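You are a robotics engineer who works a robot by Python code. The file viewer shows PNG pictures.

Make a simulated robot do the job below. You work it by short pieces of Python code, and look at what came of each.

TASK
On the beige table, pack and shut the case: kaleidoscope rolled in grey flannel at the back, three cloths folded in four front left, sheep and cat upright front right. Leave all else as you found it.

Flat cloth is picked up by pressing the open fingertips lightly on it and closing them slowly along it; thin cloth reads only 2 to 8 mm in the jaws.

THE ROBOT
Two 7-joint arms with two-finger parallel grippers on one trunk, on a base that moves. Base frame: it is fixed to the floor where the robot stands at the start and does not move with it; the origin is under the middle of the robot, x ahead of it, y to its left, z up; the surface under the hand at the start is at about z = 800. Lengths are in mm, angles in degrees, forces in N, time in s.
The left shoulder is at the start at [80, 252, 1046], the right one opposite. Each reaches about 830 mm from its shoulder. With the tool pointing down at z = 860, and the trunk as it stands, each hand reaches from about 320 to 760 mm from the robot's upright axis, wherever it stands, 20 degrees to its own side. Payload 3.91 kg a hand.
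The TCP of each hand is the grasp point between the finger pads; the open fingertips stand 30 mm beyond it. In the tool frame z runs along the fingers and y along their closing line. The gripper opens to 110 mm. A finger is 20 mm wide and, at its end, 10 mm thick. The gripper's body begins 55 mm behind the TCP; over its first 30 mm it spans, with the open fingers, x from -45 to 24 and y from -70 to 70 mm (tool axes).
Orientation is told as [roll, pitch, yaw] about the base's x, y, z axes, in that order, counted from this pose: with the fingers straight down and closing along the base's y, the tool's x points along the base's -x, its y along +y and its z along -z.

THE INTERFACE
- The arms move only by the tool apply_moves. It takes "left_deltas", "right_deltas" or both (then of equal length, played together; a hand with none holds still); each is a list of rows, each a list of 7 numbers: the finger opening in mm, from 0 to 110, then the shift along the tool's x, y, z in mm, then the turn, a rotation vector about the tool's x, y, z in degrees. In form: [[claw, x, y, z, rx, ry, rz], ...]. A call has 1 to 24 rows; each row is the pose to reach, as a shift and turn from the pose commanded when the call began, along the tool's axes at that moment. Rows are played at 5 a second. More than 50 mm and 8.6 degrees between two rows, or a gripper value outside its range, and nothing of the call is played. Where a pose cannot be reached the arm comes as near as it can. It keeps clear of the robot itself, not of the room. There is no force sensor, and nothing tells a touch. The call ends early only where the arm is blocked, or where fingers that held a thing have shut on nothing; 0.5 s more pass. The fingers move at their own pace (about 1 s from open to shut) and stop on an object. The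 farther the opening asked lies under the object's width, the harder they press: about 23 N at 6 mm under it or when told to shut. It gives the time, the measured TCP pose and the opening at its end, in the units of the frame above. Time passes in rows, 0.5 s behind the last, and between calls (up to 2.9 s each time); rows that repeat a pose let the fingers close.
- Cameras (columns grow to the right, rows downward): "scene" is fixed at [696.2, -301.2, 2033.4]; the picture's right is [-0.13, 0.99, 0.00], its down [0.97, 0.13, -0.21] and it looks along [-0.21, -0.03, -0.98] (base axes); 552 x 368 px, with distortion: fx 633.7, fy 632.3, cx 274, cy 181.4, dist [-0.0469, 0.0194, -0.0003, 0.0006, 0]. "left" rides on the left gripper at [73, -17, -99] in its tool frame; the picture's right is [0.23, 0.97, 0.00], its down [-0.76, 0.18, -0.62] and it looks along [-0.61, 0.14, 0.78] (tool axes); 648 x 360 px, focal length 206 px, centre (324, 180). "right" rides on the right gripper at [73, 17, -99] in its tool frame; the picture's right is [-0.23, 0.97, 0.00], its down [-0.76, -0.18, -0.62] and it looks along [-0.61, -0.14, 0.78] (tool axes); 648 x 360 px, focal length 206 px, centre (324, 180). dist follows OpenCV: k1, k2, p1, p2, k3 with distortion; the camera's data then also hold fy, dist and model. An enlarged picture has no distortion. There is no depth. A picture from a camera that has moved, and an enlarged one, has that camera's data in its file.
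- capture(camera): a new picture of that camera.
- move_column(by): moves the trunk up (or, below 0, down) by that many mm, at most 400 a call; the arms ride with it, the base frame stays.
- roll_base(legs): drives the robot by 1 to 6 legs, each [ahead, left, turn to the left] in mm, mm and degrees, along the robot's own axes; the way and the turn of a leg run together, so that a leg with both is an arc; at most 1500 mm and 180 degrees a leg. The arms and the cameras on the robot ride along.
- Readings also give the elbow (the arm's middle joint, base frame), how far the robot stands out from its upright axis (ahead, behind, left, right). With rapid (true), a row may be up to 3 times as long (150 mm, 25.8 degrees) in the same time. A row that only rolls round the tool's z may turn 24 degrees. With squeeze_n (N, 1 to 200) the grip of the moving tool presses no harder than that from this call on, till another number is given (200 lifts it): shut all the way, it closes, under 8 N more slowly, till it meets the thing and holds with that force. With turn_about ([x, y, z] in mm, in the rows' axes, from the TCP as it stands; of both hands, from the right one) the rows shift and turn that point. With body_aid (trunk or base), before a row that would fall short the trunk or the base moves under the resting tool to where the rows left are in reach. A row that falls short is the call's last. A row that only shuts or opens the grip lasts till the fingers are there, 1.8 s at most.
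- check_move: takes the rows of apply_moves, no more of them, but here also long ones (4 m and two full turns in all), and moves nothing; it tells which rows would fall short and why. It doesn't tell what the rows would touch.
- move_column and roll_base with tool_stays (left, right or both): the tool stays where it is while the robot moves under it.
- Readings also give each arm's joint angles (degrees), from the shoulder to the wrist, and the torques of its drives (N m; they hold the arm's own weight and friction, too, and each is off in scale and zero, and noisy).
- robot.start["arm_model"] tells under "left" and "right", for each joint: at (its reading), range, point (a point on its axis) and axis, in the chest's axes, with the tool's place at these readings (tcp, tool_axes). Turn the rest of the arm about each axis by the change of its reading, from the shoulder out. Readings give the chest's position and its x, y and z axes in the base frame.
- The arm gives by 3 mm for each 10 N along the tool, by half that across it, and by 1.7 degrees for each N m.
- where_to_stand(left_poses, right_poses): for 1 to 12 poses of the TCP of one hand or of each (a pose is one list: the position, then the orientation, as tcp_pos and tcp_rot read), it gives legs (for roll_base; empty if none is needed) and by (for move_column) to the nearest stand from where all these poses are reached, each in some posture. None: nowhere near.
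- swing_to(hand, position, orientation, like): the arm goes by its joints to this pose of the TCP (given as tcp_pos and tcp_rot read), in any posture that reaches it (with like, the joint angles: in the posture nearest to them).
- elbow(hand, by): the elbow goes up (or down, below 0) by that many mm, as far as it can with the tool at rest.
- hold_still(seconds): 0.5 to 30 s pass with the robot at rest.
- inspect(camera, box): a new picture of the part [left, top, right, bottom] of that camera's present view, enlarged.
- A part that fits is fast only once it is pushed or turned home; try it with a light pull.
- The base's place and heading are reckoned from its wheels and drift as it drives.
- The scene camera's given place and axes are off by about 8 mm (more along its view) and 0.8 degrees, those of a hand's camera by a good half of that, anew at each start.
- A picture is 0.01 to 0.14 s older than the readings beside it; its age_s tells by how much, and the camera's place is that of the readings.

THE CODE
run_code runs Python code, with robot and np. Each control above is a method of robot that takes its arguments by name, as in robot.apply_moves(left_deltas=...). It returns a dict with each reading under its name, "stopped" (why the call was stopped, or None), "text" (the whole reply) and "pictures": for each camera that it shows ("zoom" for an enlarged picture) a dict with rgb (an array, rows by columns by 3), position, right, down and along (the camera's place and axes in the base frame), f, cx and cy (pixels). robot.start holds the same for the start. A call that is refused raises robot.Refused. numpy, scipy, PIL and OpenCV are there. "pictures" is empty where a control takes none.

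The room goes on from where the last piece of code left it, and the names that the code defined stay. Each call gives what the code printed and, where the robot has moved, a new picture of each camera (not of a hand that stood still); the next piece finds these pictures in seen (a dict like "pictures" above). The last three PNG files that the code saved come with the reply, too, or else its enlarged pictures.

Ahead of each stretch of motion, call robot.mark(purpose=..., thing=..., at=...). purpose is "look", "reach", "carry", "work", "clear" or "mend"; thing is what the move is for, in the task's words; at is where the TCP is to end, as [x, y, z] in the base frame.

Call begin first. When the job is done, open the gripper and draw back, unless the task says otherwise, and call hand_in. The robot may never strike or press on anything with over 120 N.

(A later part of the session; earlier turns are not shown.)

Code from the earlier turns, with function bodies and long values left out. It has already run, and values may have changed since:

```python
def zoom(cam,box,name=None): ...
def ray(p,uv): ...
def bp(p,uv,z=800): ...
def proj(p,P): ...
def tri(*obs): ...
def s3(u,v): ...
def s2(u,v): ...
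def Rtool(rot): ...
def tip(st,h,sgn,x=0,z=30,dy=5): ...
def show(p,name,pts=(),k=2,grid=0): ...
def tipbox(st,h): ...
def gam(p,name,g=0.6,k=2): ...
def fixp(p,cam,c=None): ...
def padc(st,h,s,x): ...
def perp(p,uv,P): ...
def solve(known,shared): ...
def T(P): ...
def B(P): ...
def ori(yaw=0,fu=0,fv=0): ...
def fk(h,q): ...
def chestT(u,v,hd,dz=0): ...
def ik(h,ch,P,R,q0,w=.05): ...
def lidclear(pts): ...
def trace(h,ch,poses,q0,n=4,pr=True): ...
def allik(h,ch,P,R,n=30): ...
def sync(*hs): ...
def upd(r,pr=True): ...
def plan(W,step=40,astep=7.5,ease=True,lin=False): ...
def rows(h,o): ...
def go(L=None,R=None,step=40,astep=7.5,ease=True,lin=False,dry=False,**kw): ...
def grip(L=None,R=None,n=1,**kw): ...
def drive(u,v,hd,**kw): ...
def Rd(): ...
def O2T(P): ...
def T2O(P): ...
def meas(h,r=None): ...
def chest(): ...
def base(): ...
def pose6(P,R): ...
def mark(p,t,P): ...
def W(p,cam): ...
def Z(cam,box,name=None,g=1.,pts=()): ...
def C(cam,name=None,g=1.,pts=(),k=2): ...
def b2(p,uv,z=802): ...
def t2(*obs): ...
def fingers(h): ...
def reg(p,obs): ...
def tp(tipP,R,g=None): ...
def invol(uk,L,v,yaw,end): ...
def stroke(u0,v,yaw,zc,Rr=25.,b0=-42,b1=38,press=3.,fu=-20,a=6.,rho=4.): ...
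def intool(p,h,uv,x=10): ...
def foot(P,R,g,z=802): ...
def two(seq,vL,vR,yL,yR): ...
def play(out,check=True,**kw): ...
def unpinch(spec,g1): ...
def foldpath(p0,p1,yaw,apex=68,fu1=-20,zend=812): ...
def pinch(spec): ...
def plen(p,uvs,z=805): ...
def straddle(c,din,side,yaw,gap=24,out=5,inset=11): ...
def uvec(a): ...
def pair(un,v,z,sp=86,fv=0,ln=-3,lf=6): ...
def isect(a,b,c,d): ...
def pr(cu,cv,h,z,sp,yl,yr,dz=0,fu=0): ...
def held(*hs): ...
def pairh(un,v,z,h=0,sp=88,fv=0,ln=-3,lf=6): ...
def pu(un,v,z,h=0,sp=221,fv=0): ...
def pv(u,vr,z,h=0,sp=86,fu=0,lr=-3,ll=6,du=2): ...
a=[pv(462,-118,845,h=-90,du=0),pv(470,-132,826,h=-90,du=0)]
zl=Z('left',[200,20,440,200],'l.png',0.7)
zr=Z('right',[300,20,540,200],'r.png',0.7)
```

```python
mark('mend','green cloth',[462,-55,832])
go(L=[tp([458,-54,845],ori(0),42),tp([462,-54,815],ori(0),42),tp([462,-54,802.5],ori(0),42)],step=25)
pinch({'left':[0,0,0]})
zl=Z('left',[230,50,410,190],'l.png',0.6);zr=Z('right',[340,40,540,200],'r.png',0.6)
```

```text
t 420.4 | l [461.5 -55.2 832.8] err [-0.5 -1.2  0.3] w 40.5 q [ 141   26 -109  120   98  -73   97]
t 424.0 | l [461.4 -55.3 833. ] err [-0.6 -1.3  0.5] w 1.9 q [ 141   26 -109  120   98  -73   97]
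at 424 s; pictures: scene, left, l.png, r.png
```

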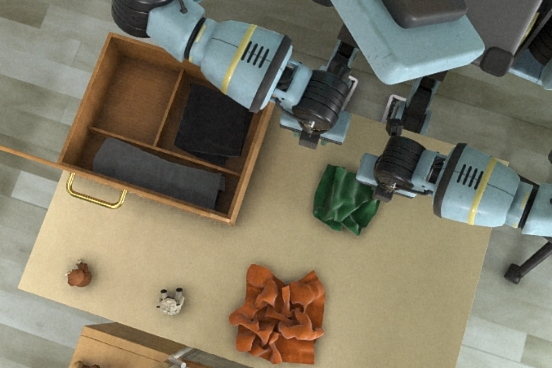

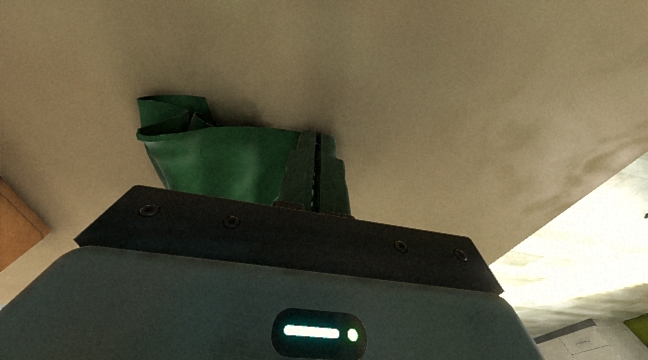

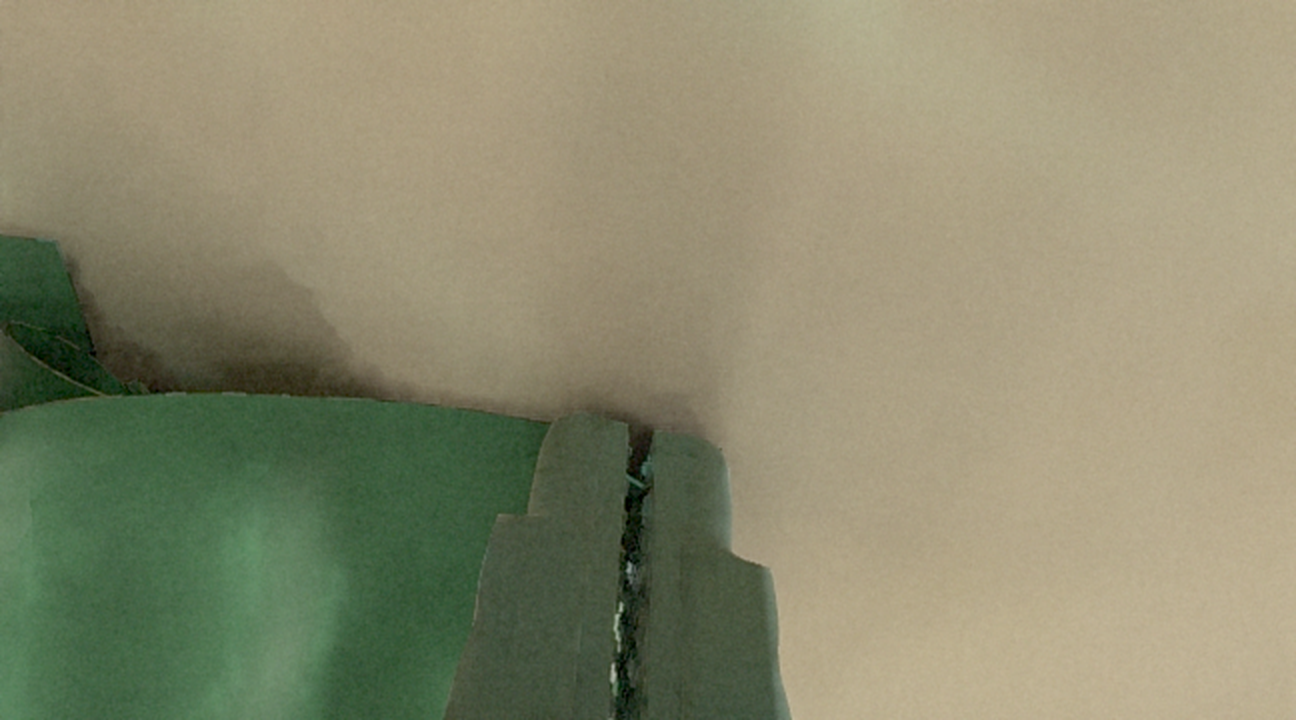

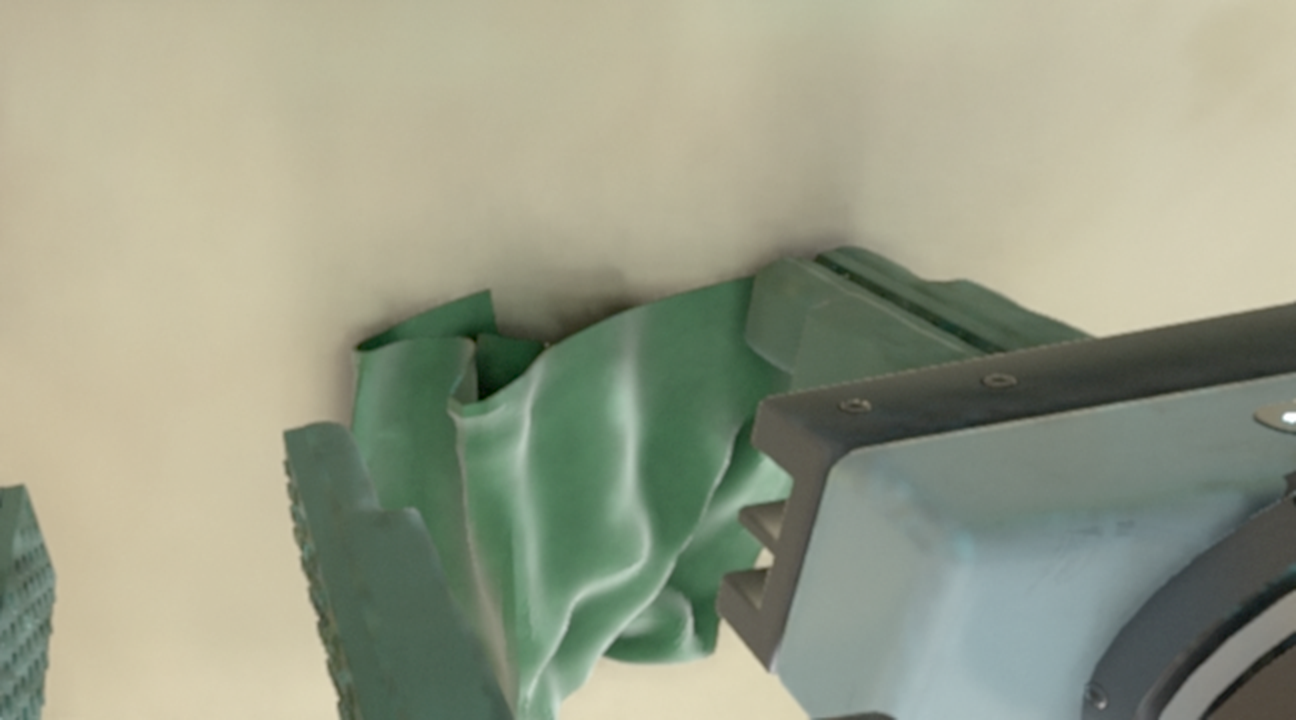

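```python
mark('mend','green cloth',[418,115,865])
go(L=[tp([455,-35,835],ori(0)),tp([435,40,850],ori(0)),tp([418,115,835],ori(0))],step=30)
zr=Z('right',[300,20,600,220],'r.png',0.6);zs=Z('scene',[290,140,460,280],'s.png',0.6)
```

```text
t 426.0 | l [417.3 114.7 865.5] err [-0.7 -0.3  0.5] w 1.9 q [ 149   62 -112  142   98  -81   84]
at 426 s; pictures: scene, left, r.png, s.png
```

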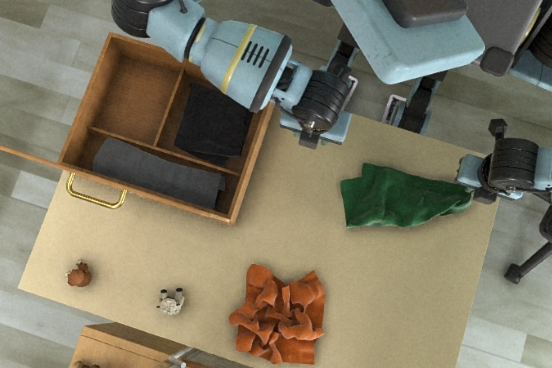

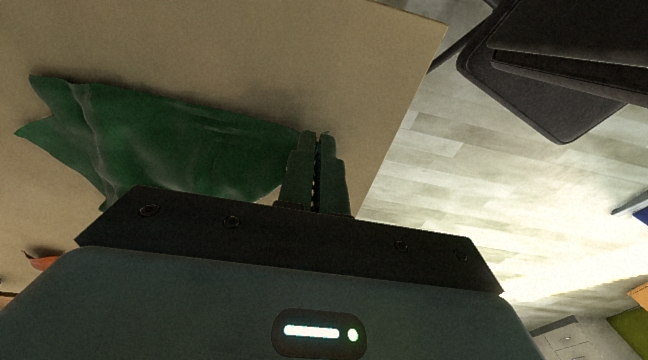

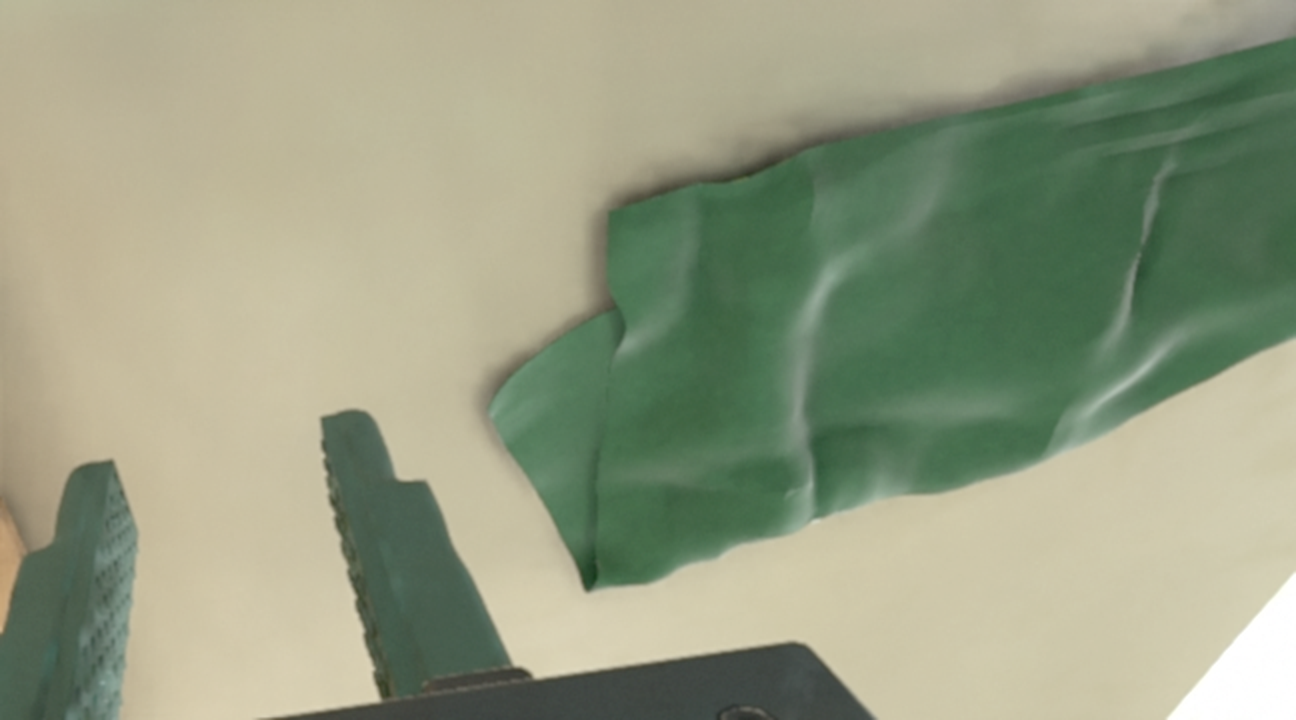

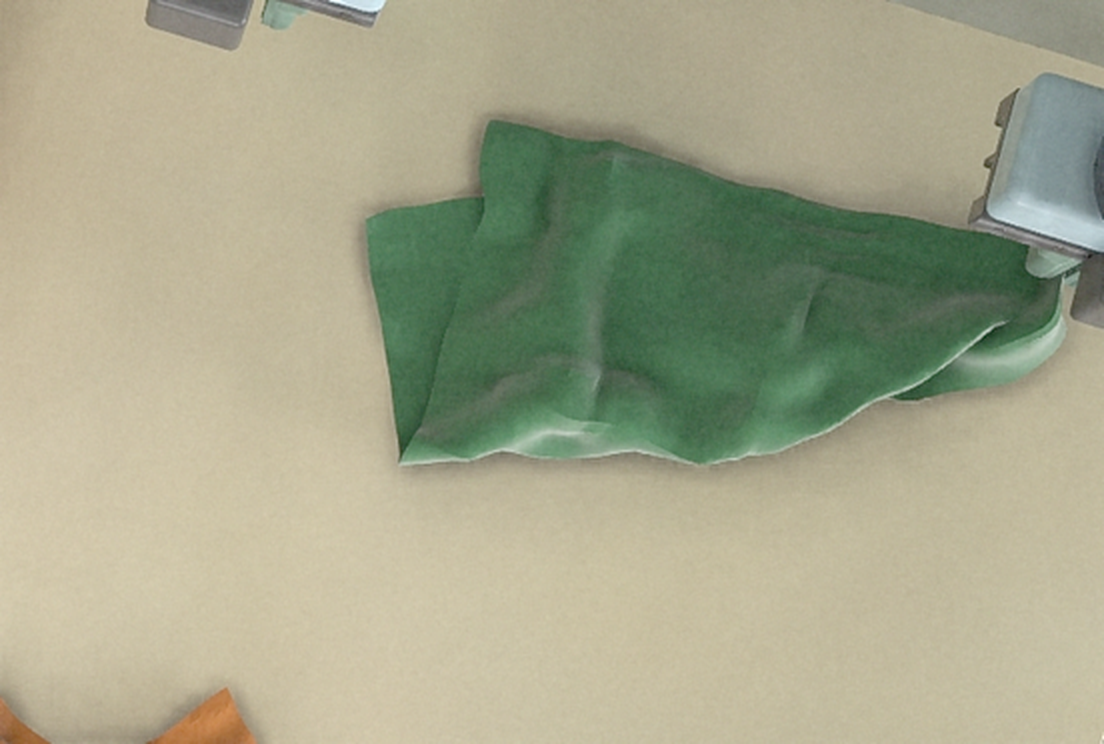

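```python
zl=Z('left',[0,40,200,200],'l.png',0.5)
print('corner',t2((zs,(490,122)),(zr,(609,212))), b2(zr,(609,212),806),b2(zr,(609,212),815))
print('under corner',t2((zs,(366,219)),(zr,(488,412))))
print('cross',t2((zs,(482,197)),(zr,(614,307))),b2(zr,(614,307),803))
for p in [(700,184),(750,176),(805,152),(900,127)]: print(b2(zr,p,806))
```

```text
corner (array([424.6, -94.3, 804.3]), [2.0, 2.0]) [425.  -96.9 806. ] [ 422.2 -100.9  815. ]
under corner (array([ 476.4, -128.8,  813. ]), [2.5, 2.5])
cross (array([453.2, -89.2, 804.1]), [2.3, 2.3]) [454.7 -90.9 803. ]
[423.  -73.1 806. ]
[423.8 -60.1 806. ]
[420.8 -46.9 806. ]
[419.9 -23.9 806. ]
at 426 s; pictures: l.png
```

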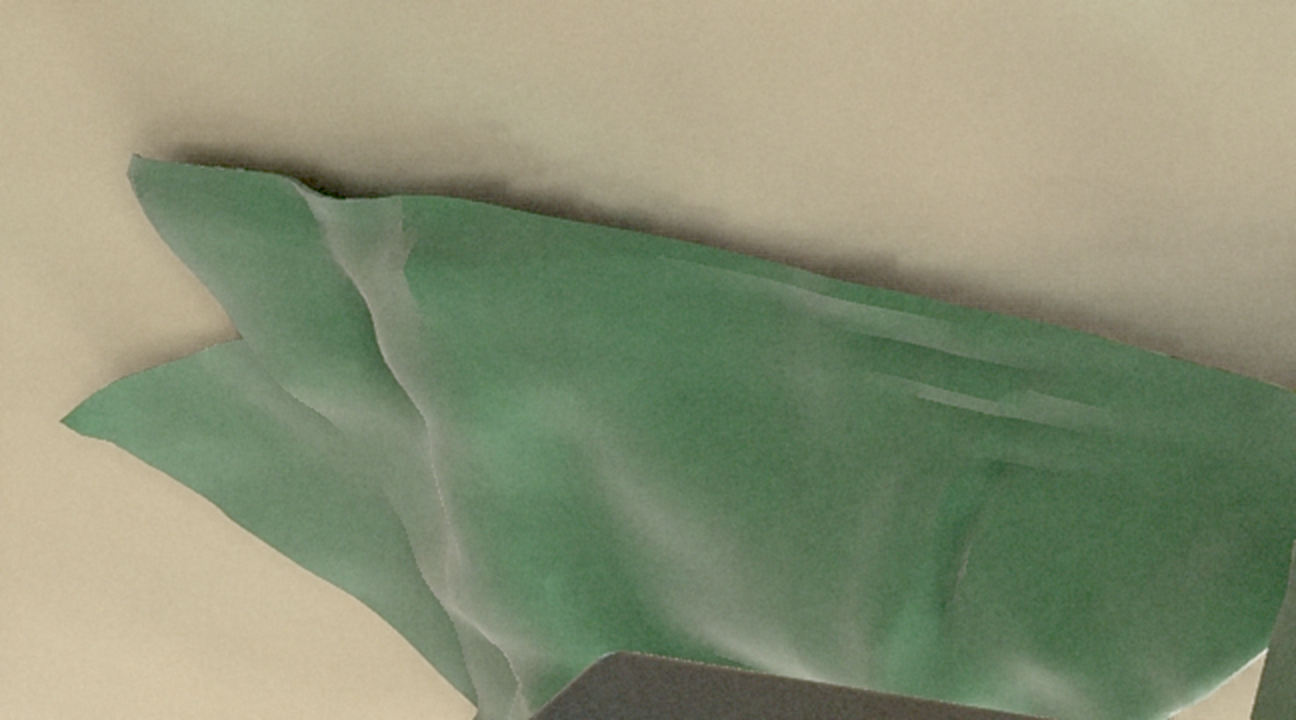

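```python
mark('mend','green cloth',[429,-77,832])
go(L=[tp([420,108,832],ori(0)),tp([422,98,826],ori(0)),tp([424,94,822],ori(0)),tp([424,94,822],ori(0))],R=[tp([428,-130,880],ori(0),38),tp([428,-82,840],ori(0),37),tp([429,-76,814],ori(0),37),tp([429,-76,801.2],ori(0),37)],step=30)
pinch({'right':[0,0,0]})
zr=Z('right',[240,50,440,190],'r.png',0.6)
```

```text
t 428.1 | l [423.1  92.4 852.4] err [-0.9 -1.6  0.4] w 1.9 q [ 146   56 -112  140   96  -79   88] | r [429.7 -76.7 834.8] err [ 0.7 -0.7  3.6] w 37.5 q [ 140    4 -105  108  101  -71   95]
t 435.7 | r [429.4 -75.3 834.9] err [0.4 0.7 3.7] w 3.0 q [ 140    4 -105  108  101  -72   94]
at 436 s; pictures: scene, right, left, r.png
```

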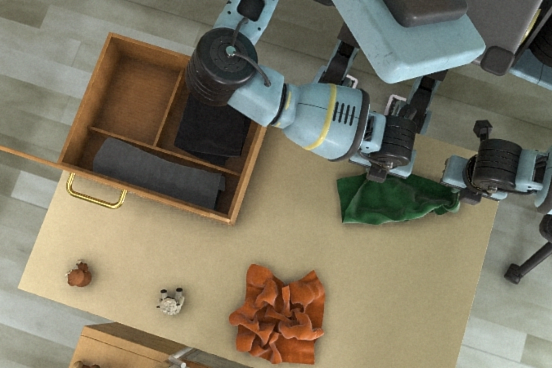

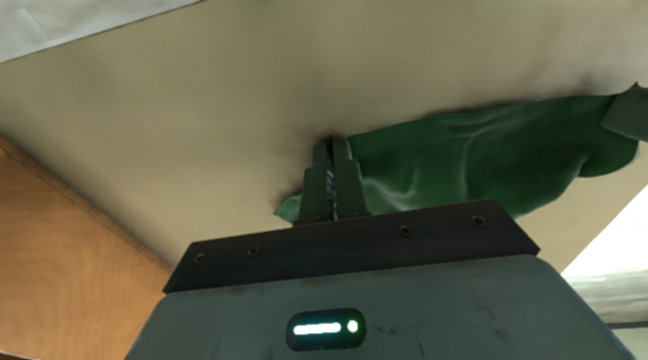

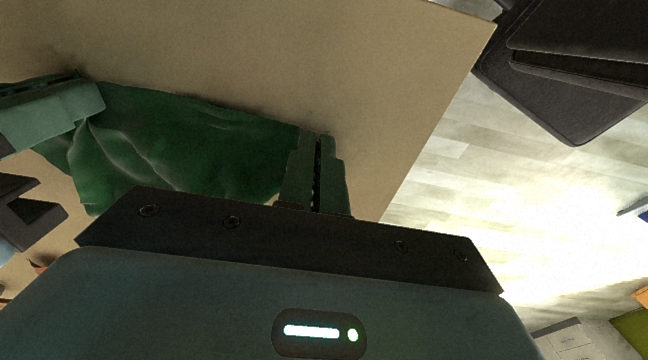

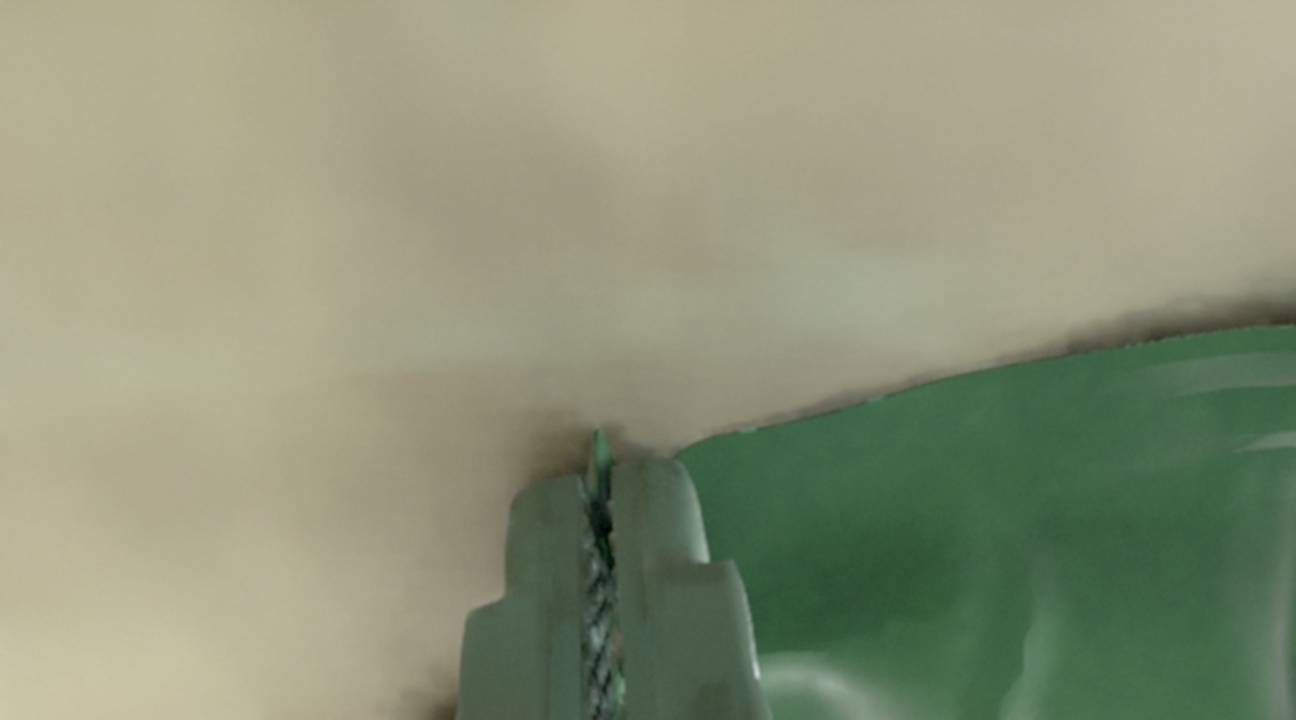

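```python
mark('mend','green cloth',[560,-140,1090])
a=[pr(440,0,90,880,176,-90,-90),pr(490,-25,90,980,180,-90,-90),pr(555,-48,90,1066,184,-90,-90)]
go(L=[x[0] for x in a],R=[x[1] for x in a],step=32)
zl=C('left','l.png',0.6);zr=C('right','r.png',0.6);zs=Z('scene',[270,150,470,310],'s.png',0.6)
```

```text
t 438.3 | l [ 554.4   42.4 1096.5] err [-0.6 -1.6  0.5] w 1.9 q [ 158   36  -92   92  118 -106   66] | r [ 555.1 -141.4 1096. ] err [ 0.1 -1.4  0. ] w 2.2 q [ 156    6  -91   70  119 -102   60]
at 439 s; pictures: scene, right, left, l.png, r.png, s.png
```

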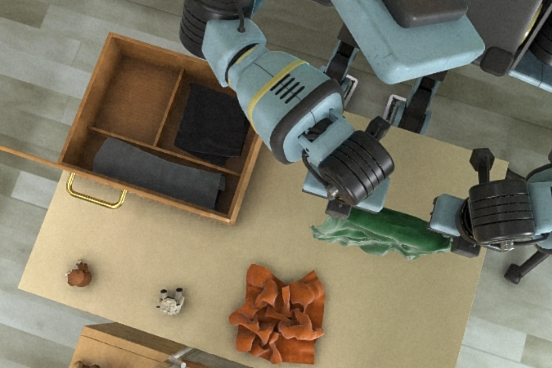

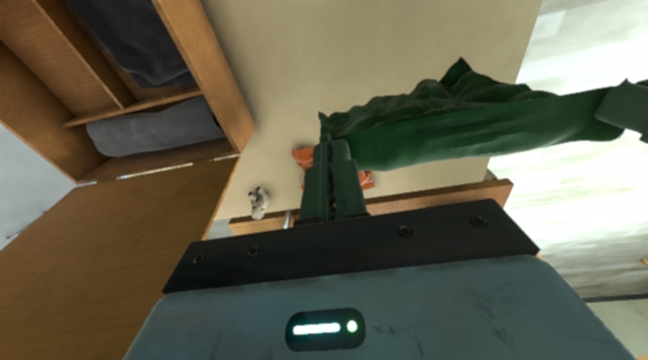

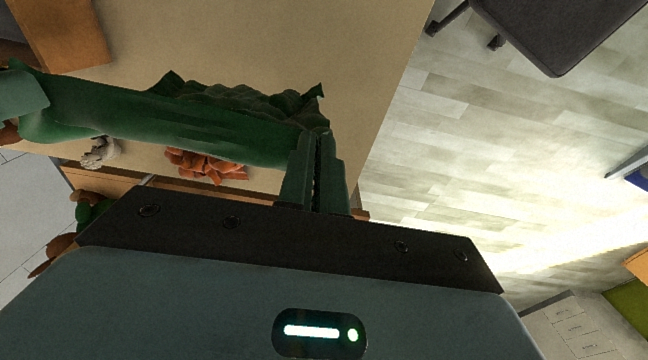

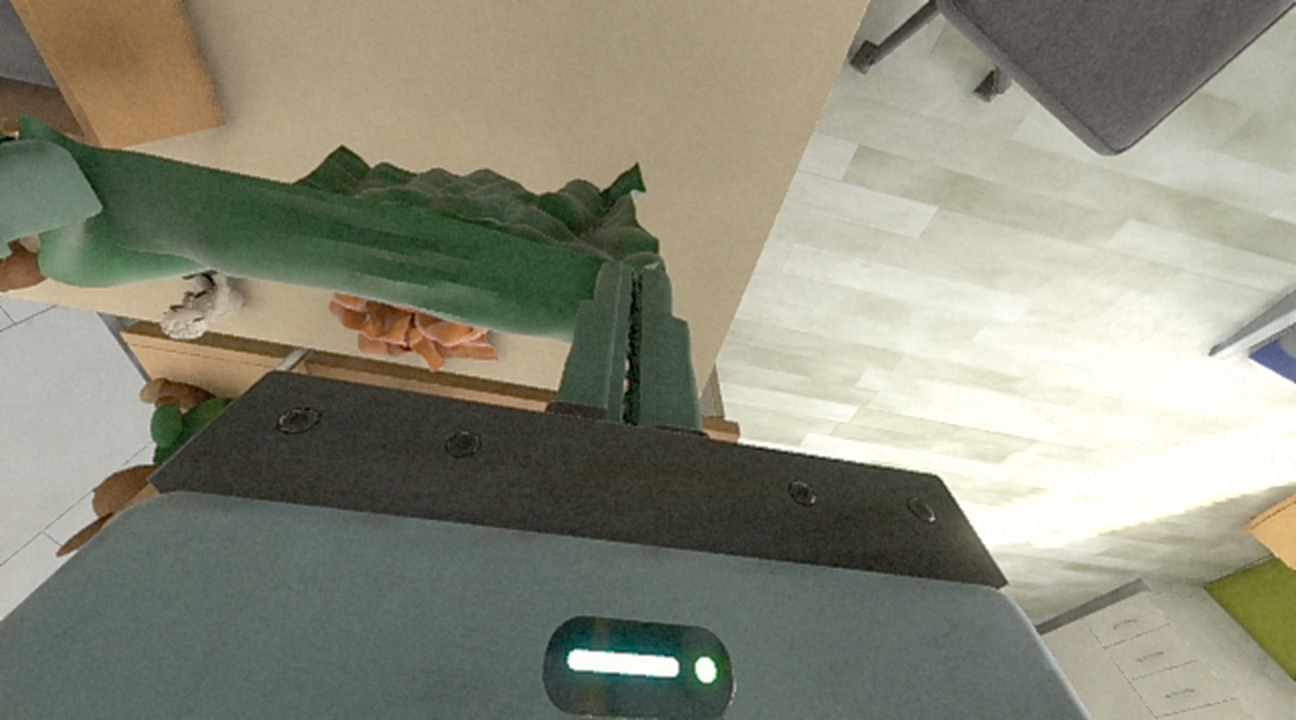

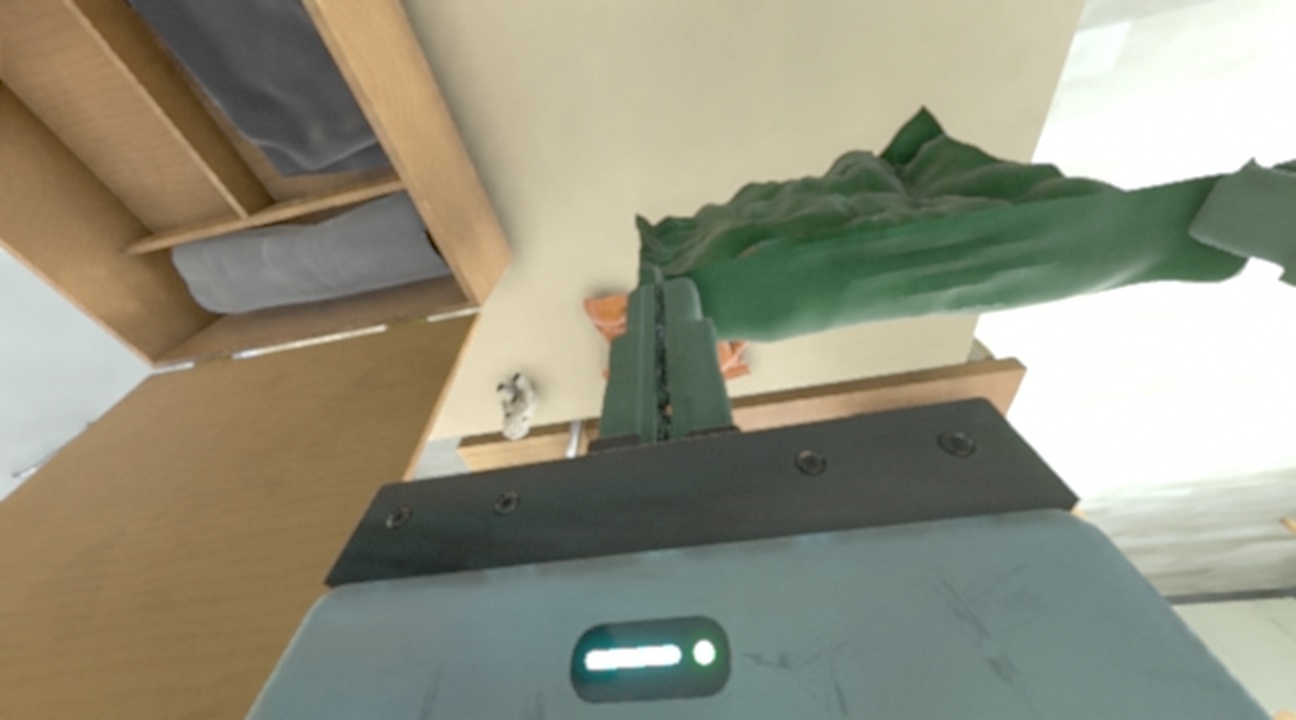

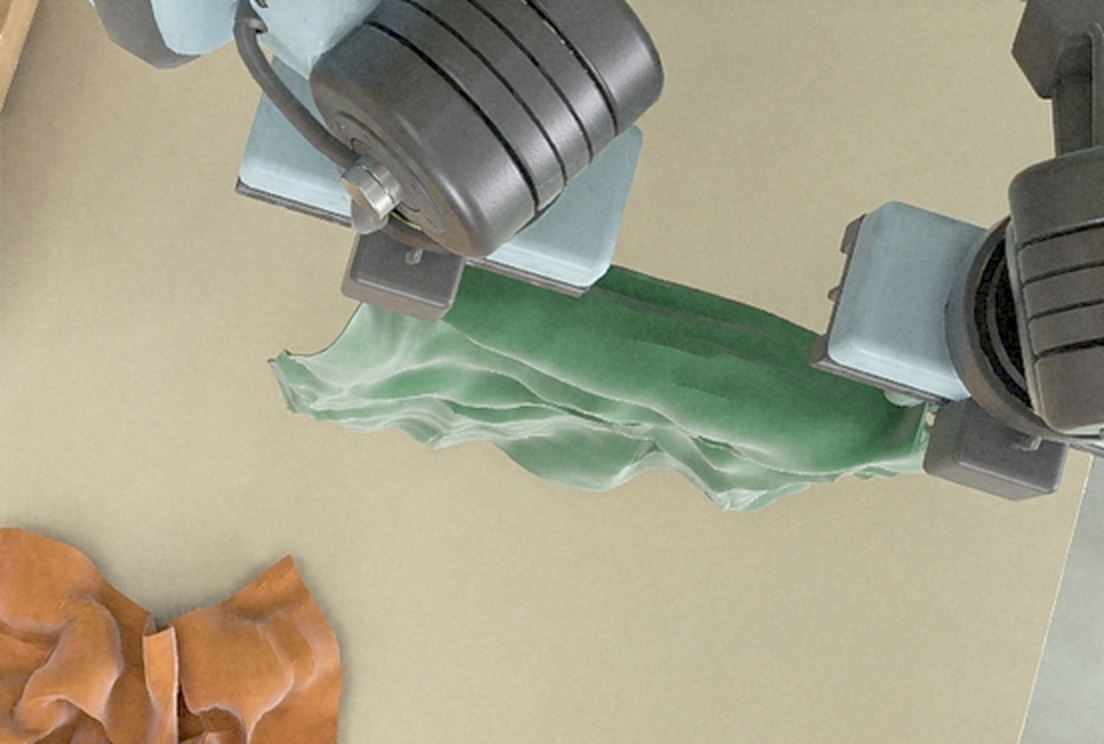

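```python
print('L corner',t2((zl,(638,163)),(zr,(924,106))))
print('R corner',t2((zl,(342,146)),(zr,(637,214))))
zl2=Z('left',[140,55,340,165],'l.png',0.45);zr2=Z('right',[300,40,540,175],'r.png',0.45)
```

```text
L corner (array([553.9,  38.9, 881.2]), [2.0, 2.0])
R corner (array([ 584.6, -161.6,  883.2]), [5.3, 5.3])
at 441 s; pictures: l.png, r.png
```

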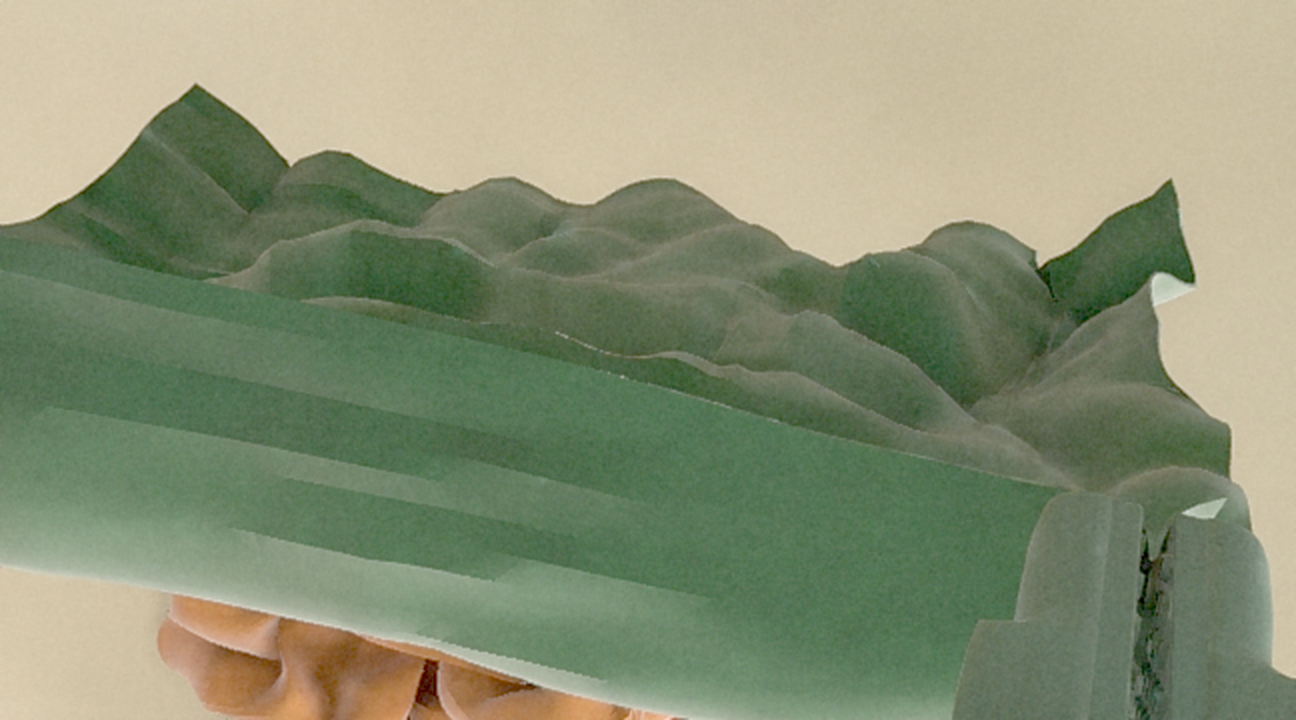

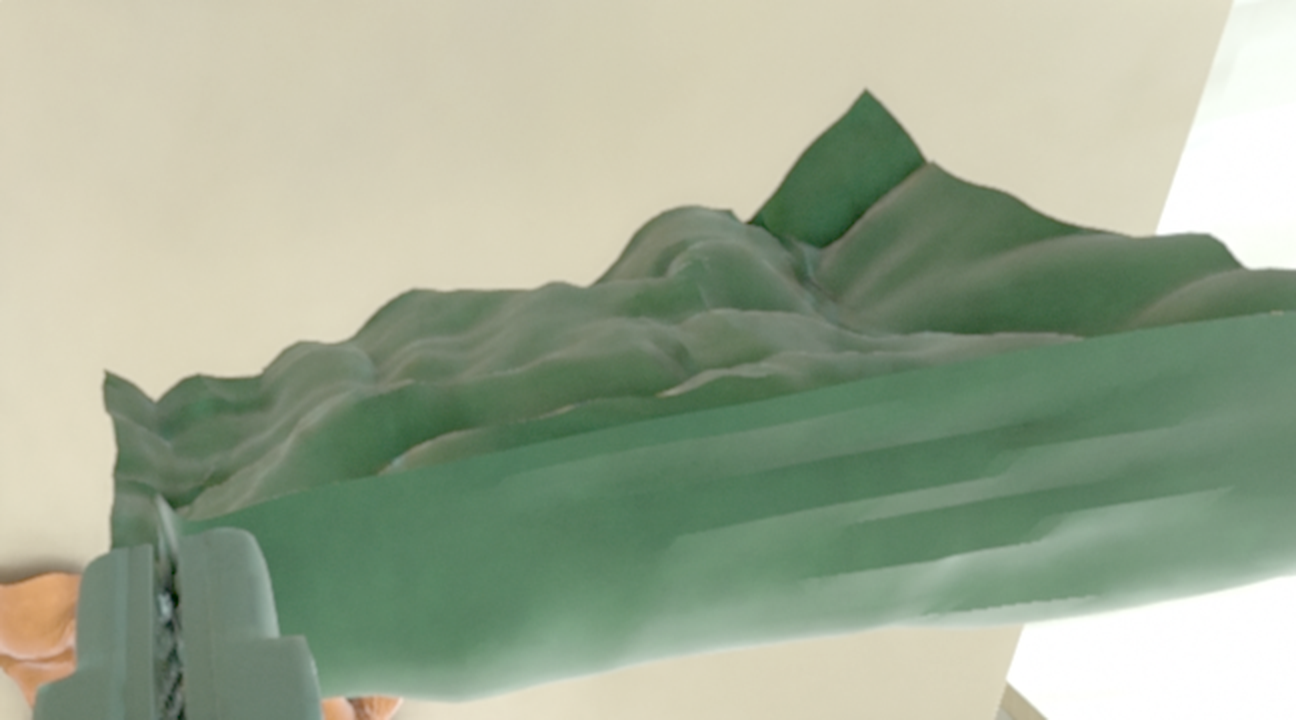

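```python
print('L',t2((zl2,(1171,180)),(zr2,(866,90))))
print('L2',t2((zl2,(1195,282)),(zr2,(928,162))))
print('L3',t2((zl2,(1040,268)),(zr2,(750,222))))
print('R',t2((zl2,(196,84)),(zr2,(105,371))), t2((zl2,(196,84)),(zs,(285,352))),t2((zl2,(196,84)),(zs,(268,362))), t2((zr2,(105,371)),(zs,(285,352))))
print('hump',t2((zl2,(335,151)),(zr2,(200,375))),t2((zl2,(510,178)),(zr2,(305,342))),t2((zl2,(668,178)),(zr2,(412,290))),t2((zl2,(970,222)),(zr2,(700,206))))
for p in [(600,490),(735,510)]:
    print([np.round(b2(zs,p,z)) for z in (830,870,910)])
```

```text
L (array([557.9,  41.9, 874.6]), [0.1, 0.1])
L2 (array([573.5,  51. , 891.2]), [0.2, 0.2])
L3 (array([583.3,  16.3, 875.7]), [0.5, 0.5])
R (array([ 583.9, -163.1,  880.6]), [0.1, 0.1]) (array([ 583.9, -154.7,  890.2]), [3.9, 3.9]) (array([ 587.7, -160.2,  880.4]), [4.8, 4.8]) (array([ 584.6, -157.6,  882. ]), [5.5, 5.5])
hump (array([ 591. , -136.5,  880.6]), [0.2, 0.2]) (array([ 592.2, -104.7,  868.9]), [0.1, 0.1]) (array([586.4, -71.7, 861.9]), [0.0, 0.0]) (array([574.6,   0. , 882.2]), [0.1, 0.1])
[array([593., -12., 830.]), array([598., -17., 870.]), array([603., -22., 910.])]
[array([584.,  43., 830.]), array([589.,  36., 870.]), array([594.,  29., 910.])]
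at 441 s; pictures: none, as the robot has not moved
```

```python
mark('mend','green cloth',[388,-82,836])
a=[pr(620,-5,90,1040,184,-90,-90,fu=-7),pr(652,10,90,1005,184,-90,-90,fu=-9),pr(640,10,90,980,184,-90,-90,fu=-9),pr(560,10,90,900,184,-90,-90,fu=-6),pr(480,10,90,830,185,-90,-90,fu=-2),pr(430,10,90,815,186,-90,-90),pr(390,10,90,810,186,-90,-90)]
go(L=[x[0] for x in a],R=[x[1] for x in a],step=28)
zs=Z('scene',[300,130,500,300],'s.png',0.6)
```

```text
left hand would fall short: row 17, 18 (row 17: joint 4 at its end (1 is at the shoulder); short by 4.0 mm and 0.0 degrees; the last pose is in reach with the trunk moved by 100.0 mm; with body_aid the robot looks for a place from which the rows are in reach)
Traceback (most recent call last):
  File "code194", line 3, in <module>
    go(L=[x[0] for x in a],R=[x[1] for x in a],step=28)
    ~~^^^^^^^^^^^^^^^^^^^^^^^^^^^^^^^^^^^^^^^^^^^^^^^^^
  File "code16", line 70, in go
    return play(out,**kw)
  File "code62", line 9, in play
    if 'every row is in reach' not in t: print(t); raise RuntimeError('not in reach')
                                                   ^^^^^^^^^^^^^^^^^^^^^^^^^^^^^^^^^^
RuntimeError: not in reach
at 441 s; pictures: scene
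```

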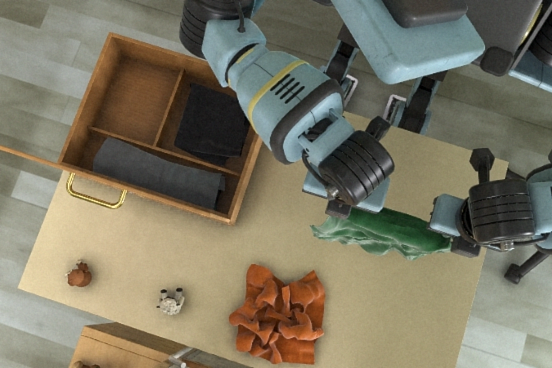

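```python
a=[pr(620,-5,90,1040,184,-90,-90,fu=-7),pr(652,8,90,1005,184,-90,-90,fu=-9),pr(640,8,90,980,184,-90,-90,fu=-9),pr(560,8,90,900,184,-90,-90,fu=-6),pr(480,8,90,830,185,-90,-90,fu=-2),pr(430,8,90,815,186,-90,-90,fu=1),pr(394,8,90,811,186,-90,-90,fu=3)]
go(L=[x[0] for x in a],R=[x[1] for x in a],step=28)
zs=Z('scene',[300,130,500,300],'s.png',0.6)
```

```text
t 444.6 | l [396.   99.7 841.8] err [ 0.4 -1.3  0.8] w 1.9 q [ 139   59 -106  144   95  -82   90] | r [395.1 -85.6 841.8] err [-0.4 -0.6  0.8] w 2.2 q [ 140    5 -104  114  103  -72   98]
at 445 s; pictures: scene, right, left, s.png
```

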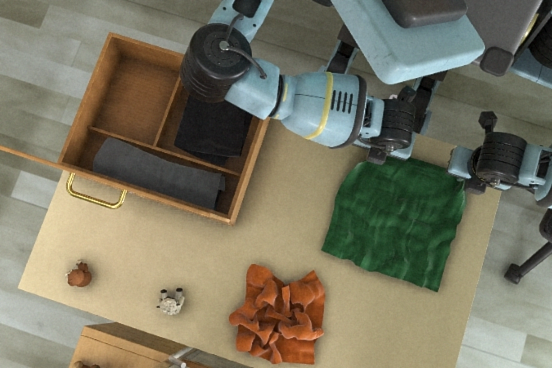

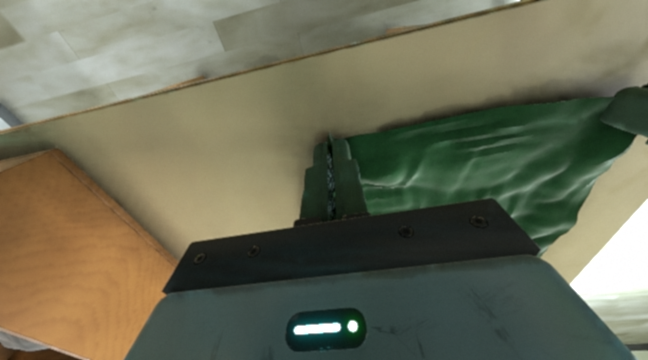

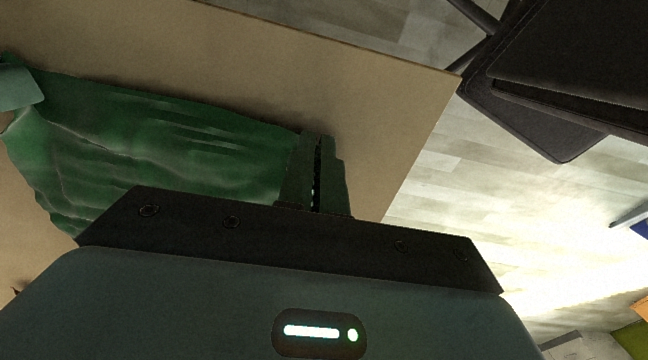

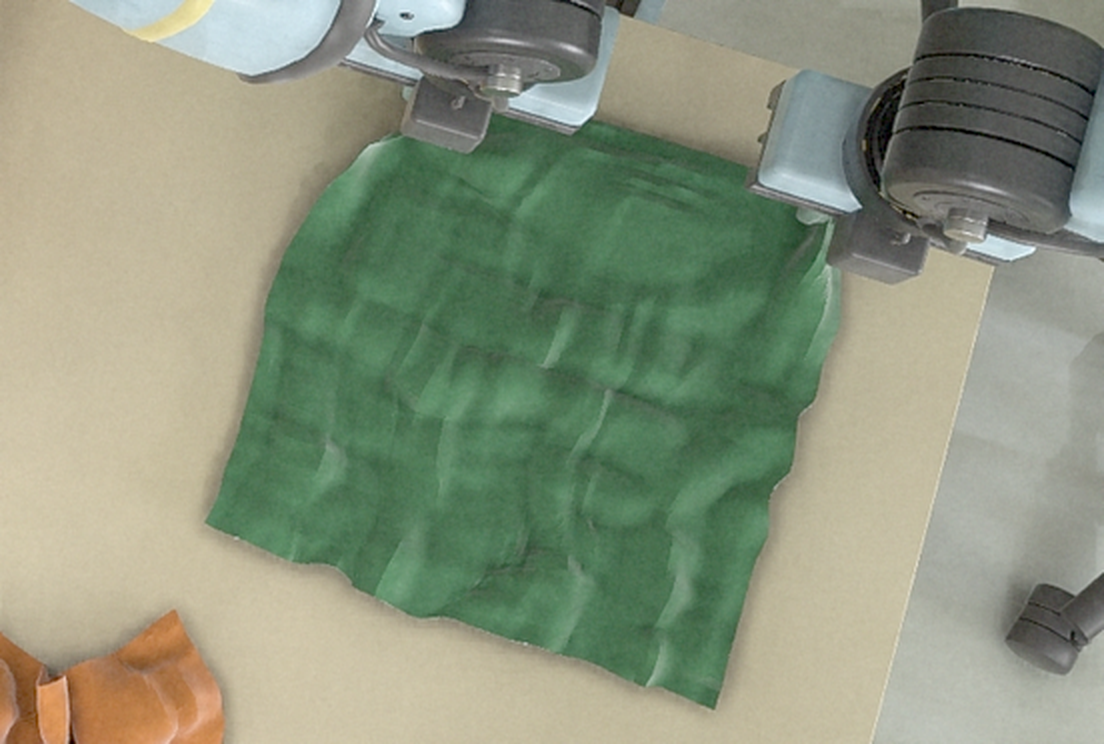

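```python
a=pr(393,8,90,806.5,186,-90,-90,fu=3); go(L=[a[0]],R=[a[1]])
unpinch({'left':[0,14,0],'right':[0,-14,0]},30)
mark('mend','green cloth',[500,-105,890])
go(L=[tp([394,138,808],ori(0,5),30),tp([398,146,835],ori(0,5),34),tp([450,140,865],ori(-45,2),42),tp([500,128,862],ori(-90),48)],
   R=[tp([393,-122,808],ori(0,3),30),tp([396,-130,835],ori(0,3),34),tp([450,-120,865],ori(45,2),42),tp([500,-108,862],ori(90),48)],step=30,astep=8)
zs=Z('scene',[300,130,500,300],'s.png',0.6);zl=C('left','l.png',0.6);zr=C('right','r.png',0.6)
```

```text
t 445.4 | l [396.2  99.3 836.8] err [ 1.6 -1.7  0.3] w 1.9 q [ 138   59 -106  144   94  -82   90] | r [394.2 -85.3 837.2] err [-0.4 -0.3  0.7] w 2.2 q [ 140    5 -104  114  103  -72   98]
left hand would fall short: row 1, 2, 3 (row 1: joint 4 at its end (1 is at the shoulder); short by 6.0 mm and 0.0 degrees; the last pose is in reach with the trunk moved by 50.0 mm; with body_aid the robot looks for a place from which the rows are in reach)
Traceback (most recent call last):
  File "code196", line 2, in <module>
    unpinch({'left':[0,14,0],'right':[0,-14,0]},30)
    ~~~~~~~^^^^^^^^^^^^^^^^^^^^^^^^^^^^^^^^^^^^^^^^
  File "code64", line 8, in unpinch
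    return play({h:[(CMD[h][0]+np.array(d,float)*(g-2)/(g1-2),CMD[h][1],g) for g in gs] for h,d in spec.items()})
  File "code62", line 9, in play
    if 'every row is in reach' not in t: print(t); raise RuntimeError('not in reach')
                                                   ^^^^^^^^^^^^^^^^^^^^^^^^^^^^^^^^^^
RuntimeError: not in reach
at 445 s; pictures: scene, right, left
```

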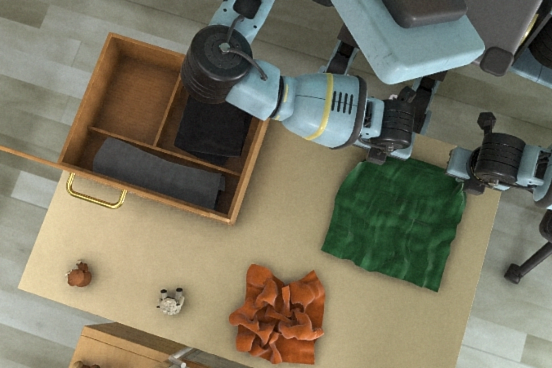

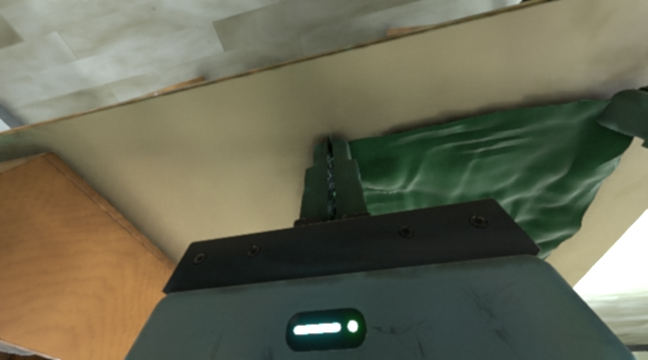

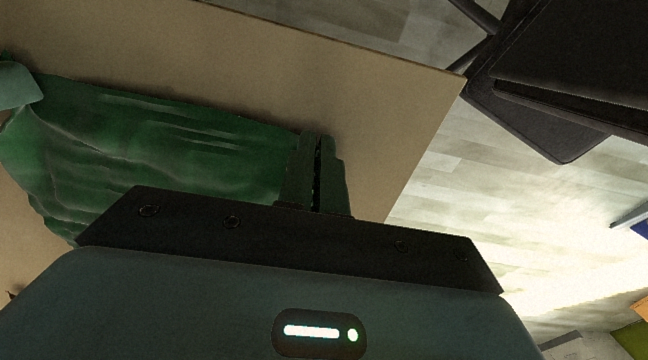

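```python
play({'left':[tp([393,101+d,807.3],ori(0,f),g) for d,f,g in ((5,4.5,13),(9,5.5,21),(14,6.5,30))],'right':[tp([393,-85-d,806.5],ori(0,3),g) for d,g in ((5,13),(9,21),(14,30))]})
mark('mend','green cloth',[500,-105,890])
go(L=[tp([395,136,808.5],ori(0,8),30),tp([402,144,835],ori(0,7),34),tp([450,140,865],ori(-45,2),42),tp([500,128,862],ori(-90),48)],
   R=[tp([393,-122,808],ori(0,3),30),tp([396,-130,835],ori(0,3),34),tp([450,-120,865],ori(45,2),42),tp([500,-108,862],ori(90),48)],step=30,astep=8)
zs=Z('scene',[300,130,500,300],'s.png',0.6);zl=C('left','l.png',0.6);zr=C('right','r.png',0.6)
```

```text
t 446.3 | l [395.7 114.3 837.5] err [-0.7 -0.7  0.4] w 29.7 q [ 138   62 -106  142   97  -83   85] | r [394.9 -99.7 836.1] err [ 0.3 -0.7 -0.4] w 30.0 q [ 140    7 -104  116  103  -72   97]
t 449.9 | l [499.2 126.9 892. ] err [-0.8 -1.1  0. ] w 47.8 q [140  60 -98 125 100 -90 -19] | r [ 500.3 -109.3  892.2] err [ 0.3 -1.3  0.2] w 48.3 q [136  10 -94  98 101 -86  -9]
at 450 s; pictures: scene, right, left, s.png, l.png, r.png
```

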